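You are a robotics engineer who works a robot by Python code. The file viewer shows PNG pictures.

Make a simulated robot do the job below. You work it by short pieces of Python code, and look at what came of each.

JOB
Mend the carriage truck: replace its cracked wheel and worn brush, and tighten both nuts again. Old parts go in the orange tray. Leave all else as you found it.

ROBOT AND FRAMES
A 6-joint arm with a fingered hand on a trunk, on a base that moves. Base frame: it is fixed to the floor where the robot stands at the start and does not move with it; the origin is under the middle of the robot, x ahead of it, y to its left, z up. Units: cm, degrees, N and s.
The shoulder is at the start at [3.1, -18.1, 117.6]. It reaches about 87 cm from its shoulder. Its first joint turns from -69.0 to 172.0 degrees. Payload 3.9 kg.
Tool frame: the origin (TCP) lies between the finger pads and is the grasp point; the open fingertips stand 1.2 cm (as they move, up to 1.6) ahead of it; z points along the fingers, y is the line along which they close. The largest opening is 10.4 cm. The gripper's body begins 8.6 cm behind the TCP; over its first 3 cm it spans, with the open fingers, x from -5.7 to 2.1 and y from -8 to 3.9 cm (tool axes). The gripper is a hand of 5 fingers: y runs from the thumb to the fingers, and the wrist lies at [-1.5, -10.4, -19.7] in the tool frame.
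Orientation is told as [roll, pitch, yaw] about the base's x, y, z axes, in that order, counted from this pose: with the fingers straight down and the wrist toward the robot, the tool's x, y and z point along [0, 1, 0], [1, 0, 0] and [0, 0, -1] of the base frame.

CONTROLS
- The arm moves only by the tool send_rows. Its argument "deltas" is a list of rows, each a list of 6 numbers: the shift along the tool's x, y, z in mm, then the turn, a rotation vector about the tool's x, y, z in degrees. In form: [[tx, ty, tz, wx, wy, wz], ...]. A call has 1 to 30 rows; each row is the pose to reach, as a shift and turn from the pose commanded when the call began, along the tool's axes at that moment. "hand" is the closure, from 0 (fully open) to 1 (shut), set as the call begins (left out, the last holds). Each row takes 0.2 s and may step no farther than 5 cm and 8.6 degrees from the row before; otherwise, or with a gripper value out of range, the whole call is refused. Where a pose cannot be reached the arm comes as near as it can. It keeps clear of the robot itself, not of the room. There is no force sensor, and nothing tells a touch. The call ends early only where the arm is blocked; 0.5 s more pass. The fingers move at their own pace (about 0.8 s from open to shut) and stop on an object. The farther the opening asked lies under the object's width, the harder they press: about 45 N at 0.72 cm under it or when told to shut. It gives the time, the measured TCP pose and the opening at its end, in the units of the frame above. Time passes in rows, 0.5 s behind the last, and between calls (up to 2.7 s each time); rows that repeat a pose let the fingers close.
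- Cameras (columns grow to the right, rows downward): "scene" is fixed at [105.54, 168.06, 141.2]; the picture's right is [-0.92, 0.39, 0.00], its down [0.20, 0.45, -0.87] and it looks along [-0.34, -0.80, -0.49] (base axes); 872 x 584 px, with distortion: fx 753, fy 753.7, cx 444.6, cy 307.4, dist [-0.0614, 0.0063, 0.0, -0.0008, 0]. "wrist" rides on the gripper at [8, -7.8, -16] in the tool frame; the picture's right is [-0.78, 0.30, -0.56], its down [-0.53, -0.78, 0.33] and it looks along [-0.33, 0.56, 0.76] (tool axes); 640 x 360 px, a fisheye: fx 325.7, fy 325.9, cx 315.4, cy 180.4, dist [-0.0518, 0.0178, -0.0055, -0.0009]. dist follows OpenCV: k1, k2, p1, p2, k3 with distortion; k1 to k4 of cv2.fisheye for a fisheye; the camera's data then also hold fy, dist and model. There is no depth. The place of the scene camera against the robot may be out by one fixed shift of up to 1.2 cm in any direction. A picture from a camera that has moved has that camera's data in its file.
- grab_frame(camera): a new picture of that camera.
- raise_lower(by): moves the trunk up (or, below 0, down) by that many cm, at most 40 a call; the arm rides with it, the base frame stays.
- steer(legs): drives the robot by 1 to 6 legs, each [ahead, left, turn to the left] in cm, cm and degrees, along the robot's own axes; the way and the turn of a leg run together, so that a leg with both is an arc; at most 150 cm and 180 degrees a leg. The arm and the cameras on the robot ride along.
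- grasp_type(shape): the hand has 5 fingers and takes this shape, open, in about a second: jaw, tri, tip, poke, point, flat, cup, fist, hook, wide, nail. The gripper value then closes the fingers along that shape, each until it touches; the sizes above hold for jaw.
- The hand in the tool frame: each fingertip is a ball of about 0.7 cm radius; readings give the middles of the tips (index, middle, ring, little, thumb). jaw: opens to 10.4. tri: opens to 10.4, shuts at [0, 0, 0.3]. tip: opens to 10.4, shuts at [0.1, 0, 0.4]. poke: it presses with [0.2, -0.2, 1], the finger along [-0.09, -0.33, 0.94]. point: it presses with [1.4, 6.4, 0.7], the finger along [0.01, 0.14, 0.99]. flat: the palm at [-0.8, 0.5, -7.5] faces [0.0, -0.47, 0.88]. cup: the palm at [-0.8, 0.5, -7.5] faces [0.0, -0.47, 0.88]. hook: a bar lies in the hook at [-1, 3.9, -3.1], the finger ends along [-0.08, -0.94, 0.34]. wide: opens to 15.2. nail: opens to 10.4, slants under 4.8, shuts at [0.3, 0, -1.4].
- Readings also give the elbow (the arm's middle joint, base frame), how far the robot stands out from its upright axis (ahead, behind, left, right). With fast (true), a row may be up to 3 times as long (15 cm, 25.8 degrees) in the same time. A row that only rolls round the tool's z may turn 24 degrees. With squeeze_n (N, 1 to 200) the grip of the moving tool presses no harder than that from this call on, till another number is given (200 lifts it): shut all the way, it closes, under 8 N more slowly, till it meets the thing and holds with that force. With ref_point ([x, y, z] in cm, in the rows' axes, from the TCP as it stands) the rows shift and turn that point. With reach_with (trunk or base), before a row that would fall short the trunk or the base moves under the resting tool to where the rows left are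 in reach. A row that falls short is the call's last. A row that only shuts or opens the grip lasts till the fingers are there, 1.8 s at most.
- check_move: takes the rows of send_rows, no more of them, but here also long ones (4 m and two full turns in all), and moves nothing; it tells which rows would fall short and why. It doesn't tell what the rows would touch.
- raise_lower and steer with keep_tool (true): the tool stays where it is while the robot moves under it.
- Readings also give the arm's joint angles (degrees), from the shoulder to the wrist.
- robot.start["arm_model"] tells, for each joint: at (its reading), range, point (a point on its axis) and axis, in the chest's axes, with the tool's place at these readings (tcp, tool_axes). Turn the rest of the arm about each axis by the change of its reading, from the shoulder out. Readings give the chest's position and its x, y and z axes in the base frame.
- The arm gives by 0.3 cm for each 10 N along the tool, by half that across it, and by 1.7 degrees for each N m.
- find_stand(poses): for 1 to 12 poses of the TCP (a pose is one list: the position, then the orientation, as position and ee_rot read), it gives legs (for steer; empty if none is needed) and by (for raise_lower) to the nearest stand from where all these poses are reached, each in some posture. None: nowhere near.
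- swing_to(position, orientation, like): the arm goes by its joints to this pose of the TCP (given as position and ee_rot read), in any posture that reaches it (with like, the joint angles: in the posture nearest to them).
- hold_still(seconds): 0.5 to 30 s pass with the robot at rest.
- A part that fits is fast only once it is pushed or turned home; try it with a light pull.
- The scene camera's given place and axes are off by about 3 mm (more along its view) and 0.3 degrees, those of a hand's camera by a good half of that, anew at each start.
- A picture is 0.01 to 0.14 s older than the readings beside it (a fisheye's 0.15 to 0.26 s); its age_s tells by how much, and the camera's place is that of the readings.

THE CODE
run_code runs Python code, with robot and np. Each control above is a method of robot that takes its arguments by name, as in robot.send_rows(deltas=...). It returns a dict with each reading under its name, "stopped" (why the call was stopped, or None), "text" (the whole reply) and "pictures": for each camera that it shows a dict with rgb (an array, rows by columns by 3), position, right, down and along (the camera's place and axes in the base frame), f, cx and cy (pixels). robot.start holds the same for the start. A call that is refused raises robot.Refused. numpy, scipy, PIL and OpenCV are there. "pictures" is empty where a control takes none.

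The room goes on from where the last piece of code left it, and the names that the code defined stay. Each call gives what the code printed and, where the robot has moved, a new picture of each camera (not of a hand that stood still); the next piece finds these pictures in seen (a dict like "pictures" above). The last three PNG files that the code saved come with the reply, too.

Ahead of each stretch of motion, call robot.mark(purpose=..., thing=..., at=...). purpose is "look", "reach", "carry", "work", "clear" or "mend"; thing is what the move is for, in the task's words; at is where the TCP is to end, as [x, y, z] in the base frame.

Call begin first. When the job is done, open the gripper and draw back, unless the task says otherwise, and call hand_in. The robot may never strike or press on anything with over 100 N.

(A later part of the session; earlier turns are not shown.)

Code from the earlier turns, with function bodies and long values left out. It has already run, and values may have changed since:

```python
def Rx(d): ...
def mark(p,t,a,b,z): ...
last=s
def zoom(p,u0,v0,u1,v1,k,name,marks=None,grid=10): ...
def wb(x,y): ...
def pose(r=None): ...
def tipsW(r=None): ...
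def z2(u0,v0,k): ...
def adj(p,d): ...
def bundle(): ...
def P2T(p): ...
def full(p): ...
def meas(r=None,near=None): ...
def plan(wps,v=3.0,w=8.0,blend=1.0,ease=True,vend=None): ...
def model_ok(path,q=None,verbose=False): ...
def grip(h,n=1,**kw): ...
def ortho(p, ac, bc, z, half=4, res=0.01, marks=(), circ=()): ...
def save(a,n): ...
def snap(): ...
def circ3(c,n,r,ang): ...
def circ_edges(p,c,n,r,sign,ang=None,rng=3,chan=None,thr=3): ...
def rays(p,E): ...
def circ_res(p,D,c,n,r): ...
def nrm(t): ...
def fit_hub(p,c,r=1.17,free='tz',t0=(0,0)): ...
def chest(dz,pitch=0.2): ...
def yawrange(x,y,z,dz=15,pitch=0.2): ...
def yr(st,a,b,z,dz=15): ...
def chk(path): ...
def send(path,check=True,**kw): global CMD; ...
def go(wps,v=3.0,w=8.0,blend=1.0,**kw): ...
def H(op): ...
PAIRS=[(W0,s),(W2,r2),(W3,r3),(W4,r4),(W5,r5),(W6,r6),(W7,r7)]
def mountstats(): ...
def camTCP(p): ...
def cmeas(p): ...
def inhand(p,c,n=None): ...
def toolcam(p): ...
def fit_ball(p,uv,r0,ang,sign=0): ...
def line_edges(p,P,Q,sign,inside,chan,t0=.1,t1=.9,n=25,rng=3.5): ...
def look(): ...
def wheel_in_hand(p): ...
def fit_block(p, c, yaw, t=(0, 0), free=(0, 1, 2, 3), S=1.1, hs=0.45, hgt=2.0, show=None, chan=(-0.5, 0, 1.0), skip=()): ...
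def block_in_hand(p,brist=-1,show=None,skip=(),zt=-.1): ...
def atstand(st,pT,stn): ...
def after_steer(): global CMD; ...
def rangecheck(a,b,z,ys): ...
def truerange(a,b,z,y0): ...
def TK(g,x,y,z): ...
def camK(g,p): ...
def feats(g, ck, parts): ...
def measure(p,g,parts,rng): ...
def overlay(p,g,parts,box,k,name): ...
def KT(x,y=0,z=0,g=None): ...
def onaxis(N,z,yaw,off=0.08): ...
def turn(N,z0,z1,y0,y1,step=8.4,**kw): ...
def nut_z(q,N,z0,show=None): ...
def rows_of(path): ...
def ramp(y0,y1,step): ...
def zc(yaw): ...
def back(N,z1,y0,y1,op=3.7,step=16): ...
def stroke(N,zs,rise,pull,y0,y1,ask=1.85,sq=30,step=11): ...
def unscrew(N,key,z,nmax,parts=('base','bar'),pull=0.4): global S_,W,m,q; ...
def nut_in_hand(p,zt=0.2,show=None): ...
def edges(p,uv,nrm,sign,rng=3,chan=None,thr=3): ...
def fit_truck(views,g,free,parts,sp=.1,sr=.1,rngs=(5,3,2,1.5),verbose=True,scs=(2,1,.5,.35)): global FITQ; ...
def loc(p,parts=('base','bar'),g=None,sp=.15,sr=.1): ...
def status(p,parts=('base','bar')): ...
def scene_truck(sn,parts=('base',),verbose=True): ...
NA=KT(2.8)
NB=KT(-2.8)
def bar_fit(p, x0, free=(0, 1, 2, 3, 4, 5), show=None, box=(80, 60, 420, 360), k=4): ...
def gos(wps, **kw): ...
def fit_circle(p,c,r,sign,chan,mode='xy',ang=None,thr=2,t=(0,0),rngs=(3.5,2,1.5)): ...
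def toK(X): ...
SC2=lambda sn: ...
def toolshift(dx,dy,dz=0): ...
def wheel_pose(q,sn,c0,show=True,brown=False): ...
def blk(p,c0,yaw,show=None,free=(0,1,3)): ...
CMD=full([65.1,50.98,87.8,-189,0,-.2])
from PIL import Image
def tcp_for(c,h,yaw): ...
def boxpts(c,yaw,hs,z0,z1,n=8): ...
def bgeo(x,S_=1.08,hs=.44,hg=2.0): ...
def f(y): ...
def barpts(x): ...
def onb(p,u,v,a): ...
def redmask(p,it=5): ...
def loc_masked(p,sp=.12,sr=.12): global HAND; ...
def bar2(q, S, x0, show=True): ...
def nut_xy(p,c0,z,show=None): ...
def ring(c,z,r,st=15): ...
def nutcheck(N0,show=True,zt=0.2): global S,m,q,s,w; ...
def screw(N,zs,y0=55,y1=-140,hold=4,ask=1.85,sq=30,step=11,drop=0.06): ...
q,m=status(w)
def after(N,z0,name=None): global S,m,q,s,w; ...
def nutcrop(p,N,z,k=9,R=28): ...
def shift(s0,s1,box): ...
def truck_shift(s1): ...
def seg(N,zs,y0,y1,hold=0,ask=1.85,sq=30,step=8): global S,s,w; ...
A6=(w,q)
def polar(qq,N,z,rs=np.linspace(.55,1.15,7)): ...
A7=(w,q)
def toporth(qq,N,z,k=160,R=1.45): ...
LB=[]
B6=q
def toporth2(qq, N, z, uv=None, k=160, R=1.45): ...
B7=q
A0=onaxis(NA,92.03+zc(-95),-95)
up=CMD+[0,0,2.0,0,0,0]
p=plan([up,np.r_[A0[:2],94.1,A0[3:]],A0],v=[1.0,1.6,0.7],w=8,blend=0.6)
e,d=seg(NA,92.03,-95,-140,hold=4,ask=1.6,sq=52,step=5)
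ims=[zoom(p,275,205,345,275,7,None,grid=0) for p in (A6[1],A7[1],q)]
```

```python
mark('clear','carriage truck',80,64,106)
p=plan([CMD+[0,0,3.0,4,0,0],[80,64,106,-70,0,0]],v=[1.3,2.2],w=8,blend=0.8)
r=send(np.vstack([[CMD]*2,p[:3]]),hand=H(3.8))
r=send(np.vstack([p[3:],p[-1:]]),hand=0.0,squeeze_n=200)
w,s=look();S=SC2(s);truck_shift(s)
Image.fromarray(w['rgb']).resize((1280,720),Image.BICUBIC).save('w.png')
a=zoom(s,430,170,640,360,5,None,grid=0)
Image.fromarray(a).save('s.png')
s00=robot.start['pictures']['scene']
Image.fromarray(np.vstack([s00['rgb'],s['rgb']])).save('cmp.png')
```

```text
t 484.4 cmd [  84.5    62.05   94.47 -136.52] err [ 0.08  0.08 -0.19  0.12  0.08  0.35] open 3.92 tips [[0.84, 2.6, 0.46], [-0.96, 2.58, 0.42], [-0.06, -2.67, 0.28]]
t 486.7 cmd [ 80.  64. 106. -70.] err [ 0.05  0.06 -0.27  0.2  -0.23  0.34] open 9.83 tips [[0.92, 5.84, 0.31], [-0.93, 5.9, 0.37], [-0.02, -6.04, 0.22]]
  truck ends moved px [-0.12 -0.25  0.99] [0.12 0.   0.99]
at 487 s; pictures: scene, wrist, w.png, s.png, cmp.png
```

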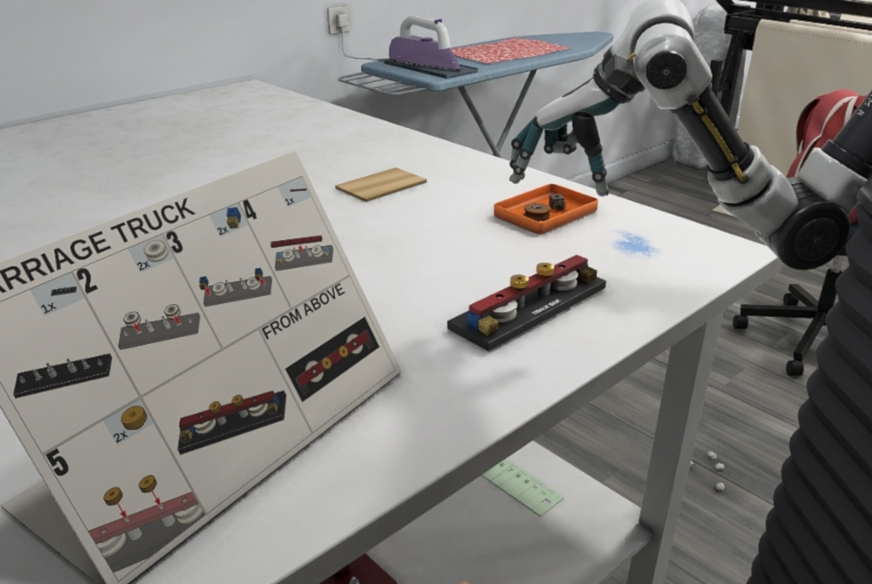

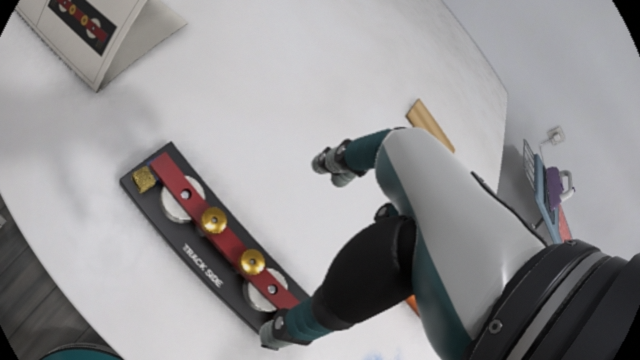

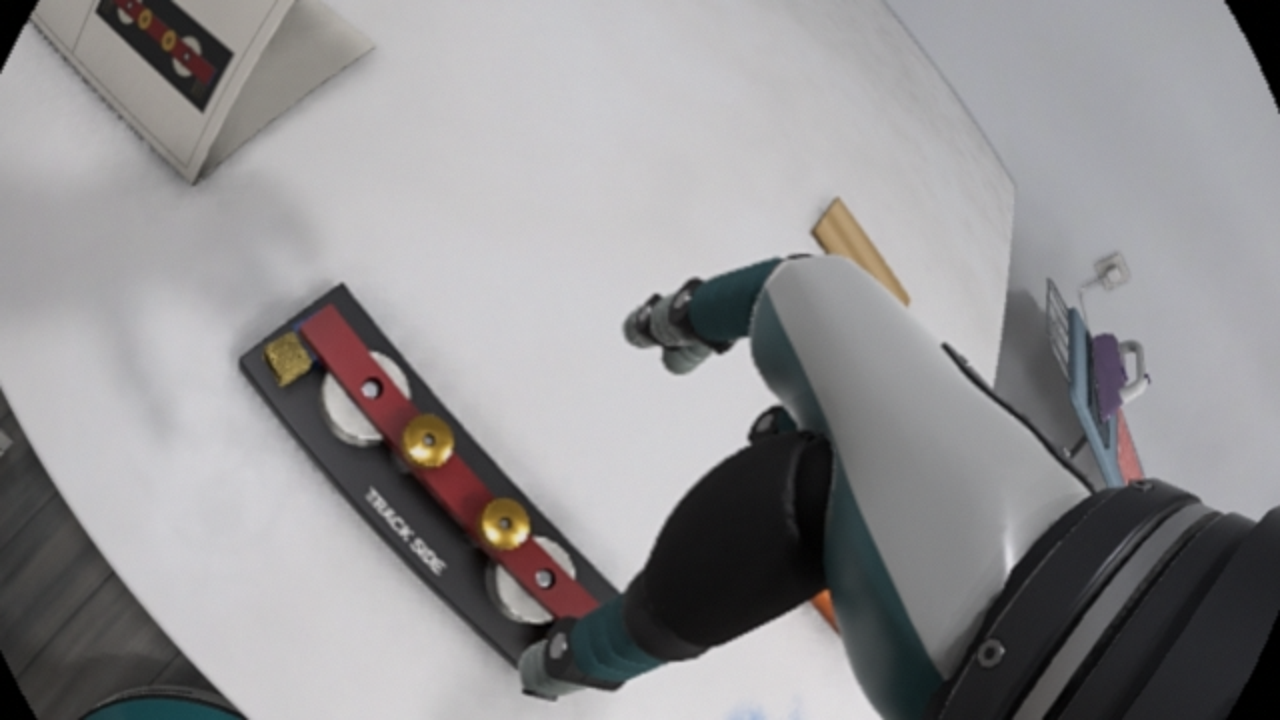

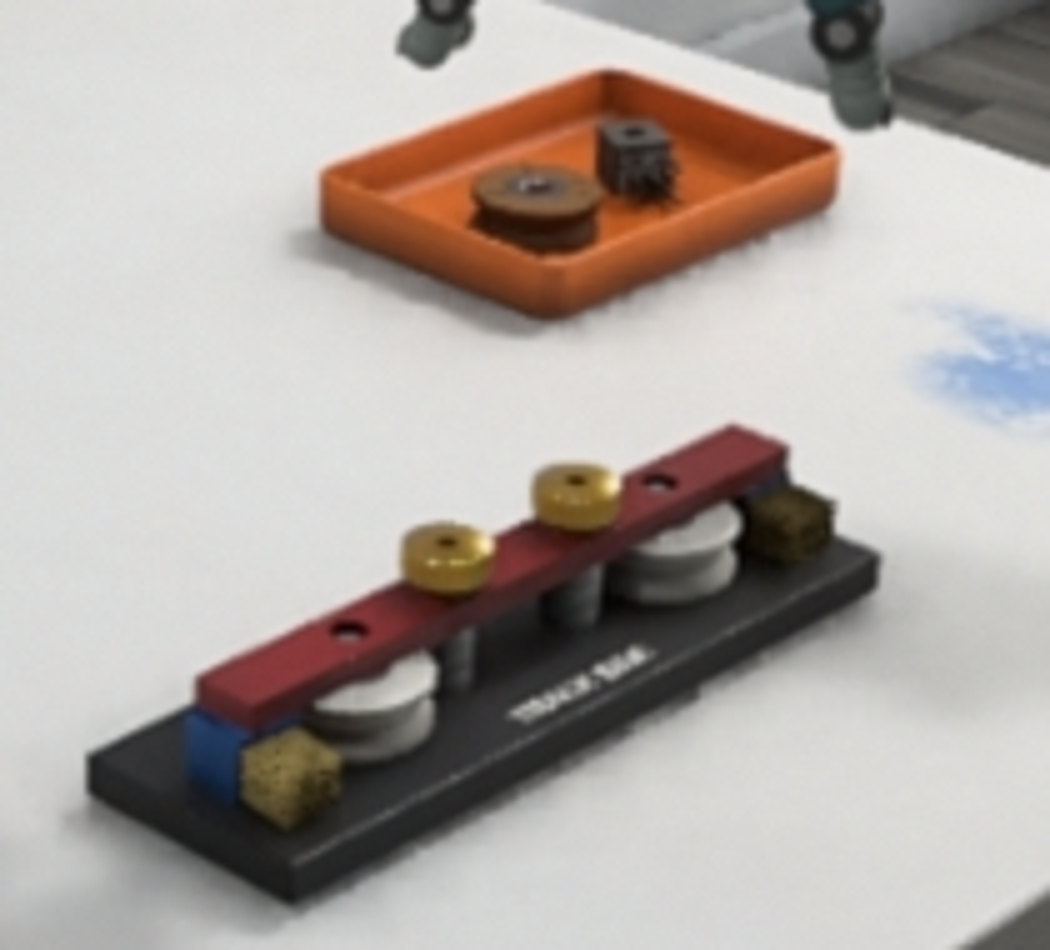

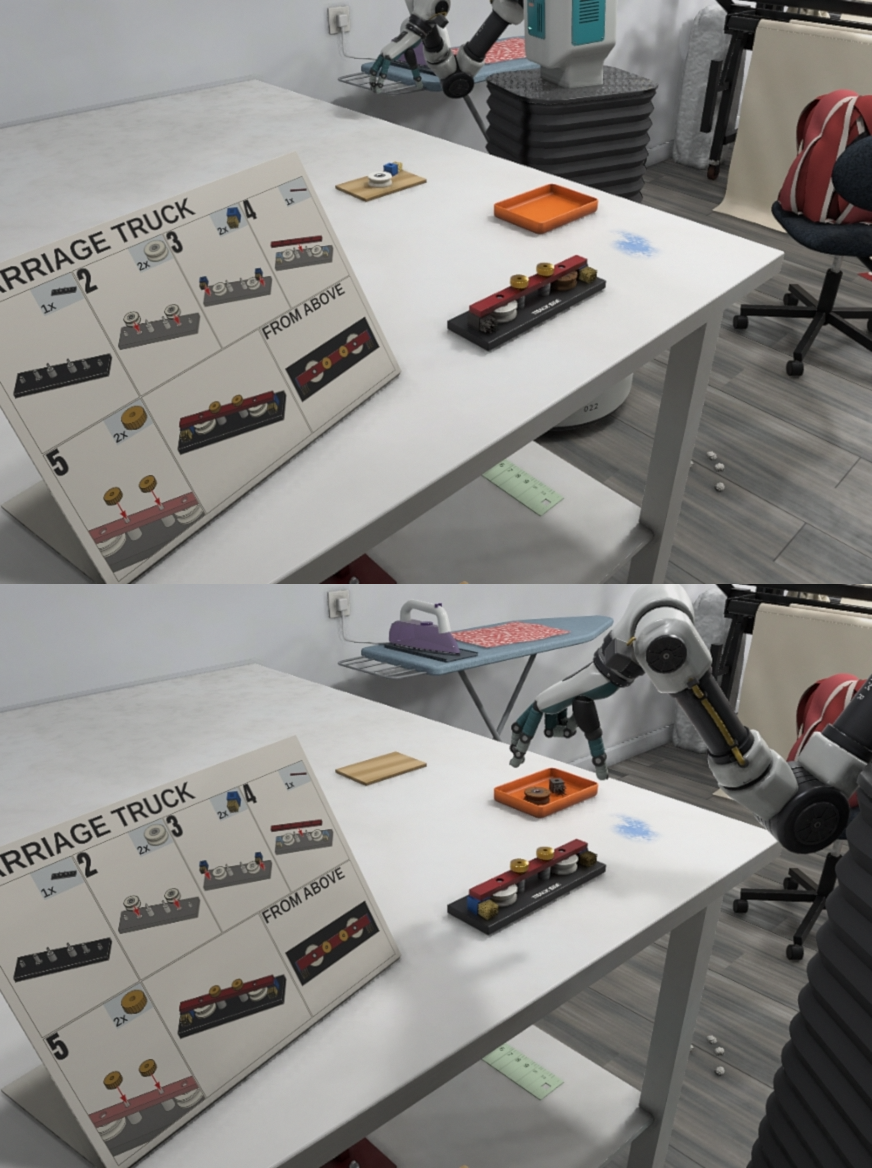

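```python
for nm,box in (('nut A',(506,271,531,292)),('nut B',(533,259,557,280)),('bar left end',(468,296,500,311)),('bar right end',(560,252,590,268)),('base left',(444,316,468,342)),('base right',(596,275,610,295)),('tray',(492,200,522,225)),('board',(333,180,362,203)),('card',(280,150,330,230))):
    print(nm,shift(s00,s,box))
Image.fromarray(np.vstack([zoom(p,440,245,615,355,6,None,grid=0) for p in (s00,s)])).save('cmp.png')
print(last['text'])
```

```text
nut A [-0.12  0.    0.99]
nut B [-0.12  0.    0.99]
bar left end [-0.25 -0.38  1.  ]
bar right end [0.25 0.   1.  ]
base left [0. 0. 1.]
base right [0.   0.12 0.99]
tray [0. 0. 1.]
board [0. 0. 1.]
card [0.   0.   0.99]
time_s: 486.7
position: [54.07, 87.11, 105.73]
ee_rot: [-0.4, -0.1, -50.3]
opening: 9.83
shape: tri
fingertips: [[0.92, 5.84, 0.31], [-0.93, 5.9, 0.37], [-2.53, -0.72, -5.51], [-3.64, -0.78, -6.16], [-0.02, -6.04, 0.22]]
joint angles: [20.0, 3.4, 0.0, 120.3, -17.6, -107.7, 23.3]
elbow: [28.32, 105.24, 102.89]
joints allow a turn about the tool's z of: [40.0, -120.0]
trunk travel left (down, up): [-43.0, 2.7]
robot x, y, heading: [19.68, 128.96, -16.4]
stands out: [51.2, 29.2, 28.4, 36.5]
chest position: [16.79, 129.2, 132.7]
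chest axes: [[0.96, -0.2798, -0.0031], [0.2799, 0.96, 0.0024], [0.0023, -0.0031, 1.0]]
at 487 s; pictures: cmp.png
```

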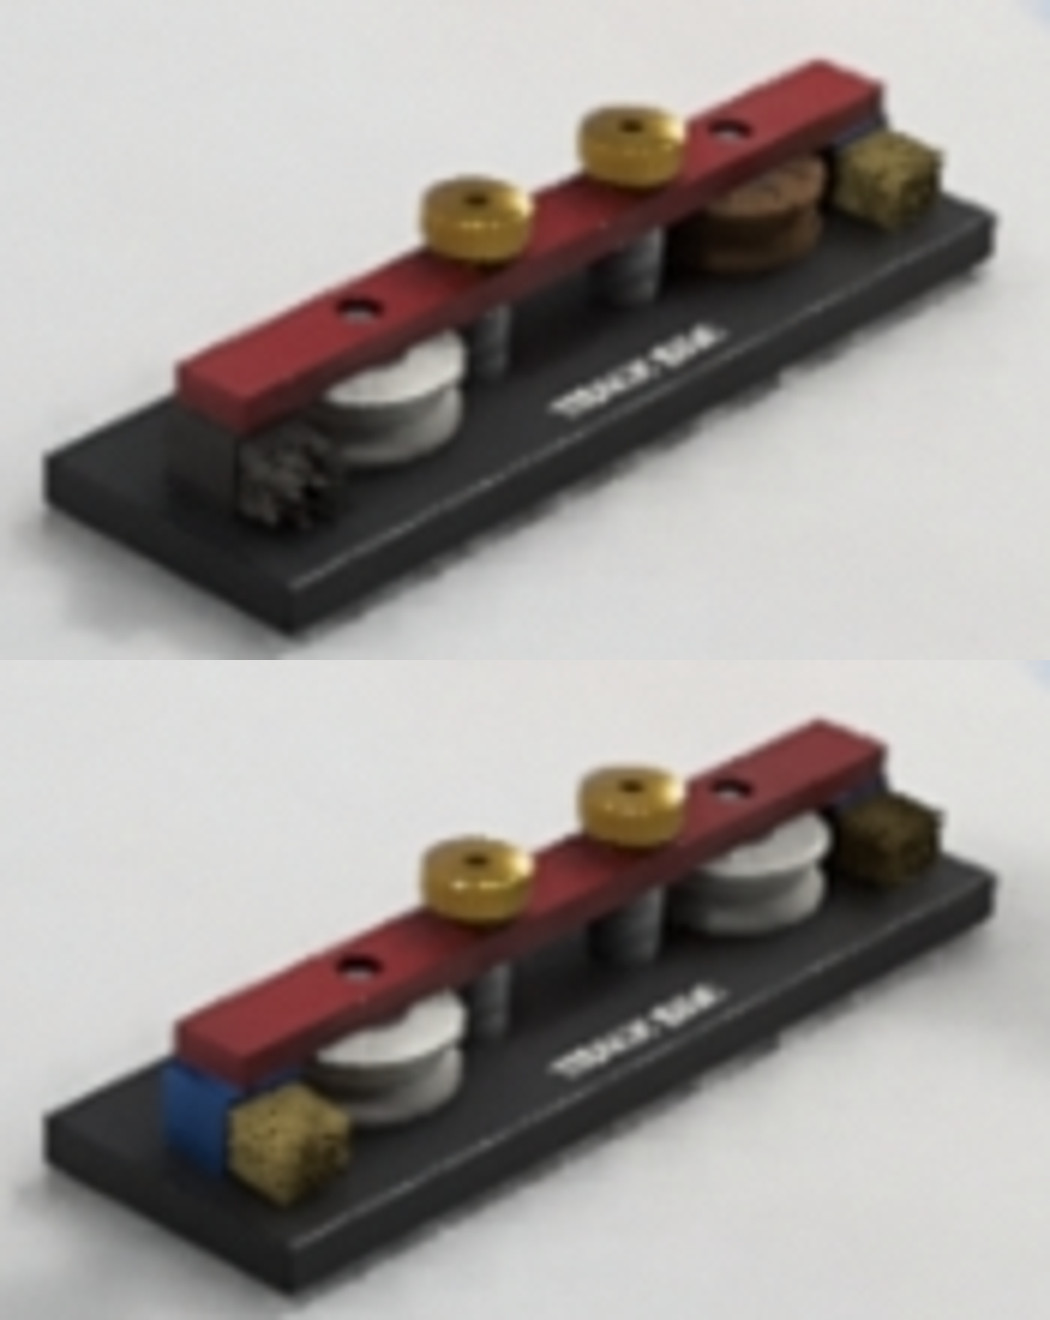

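Request:
hand_in()

```text
Handed in.
```

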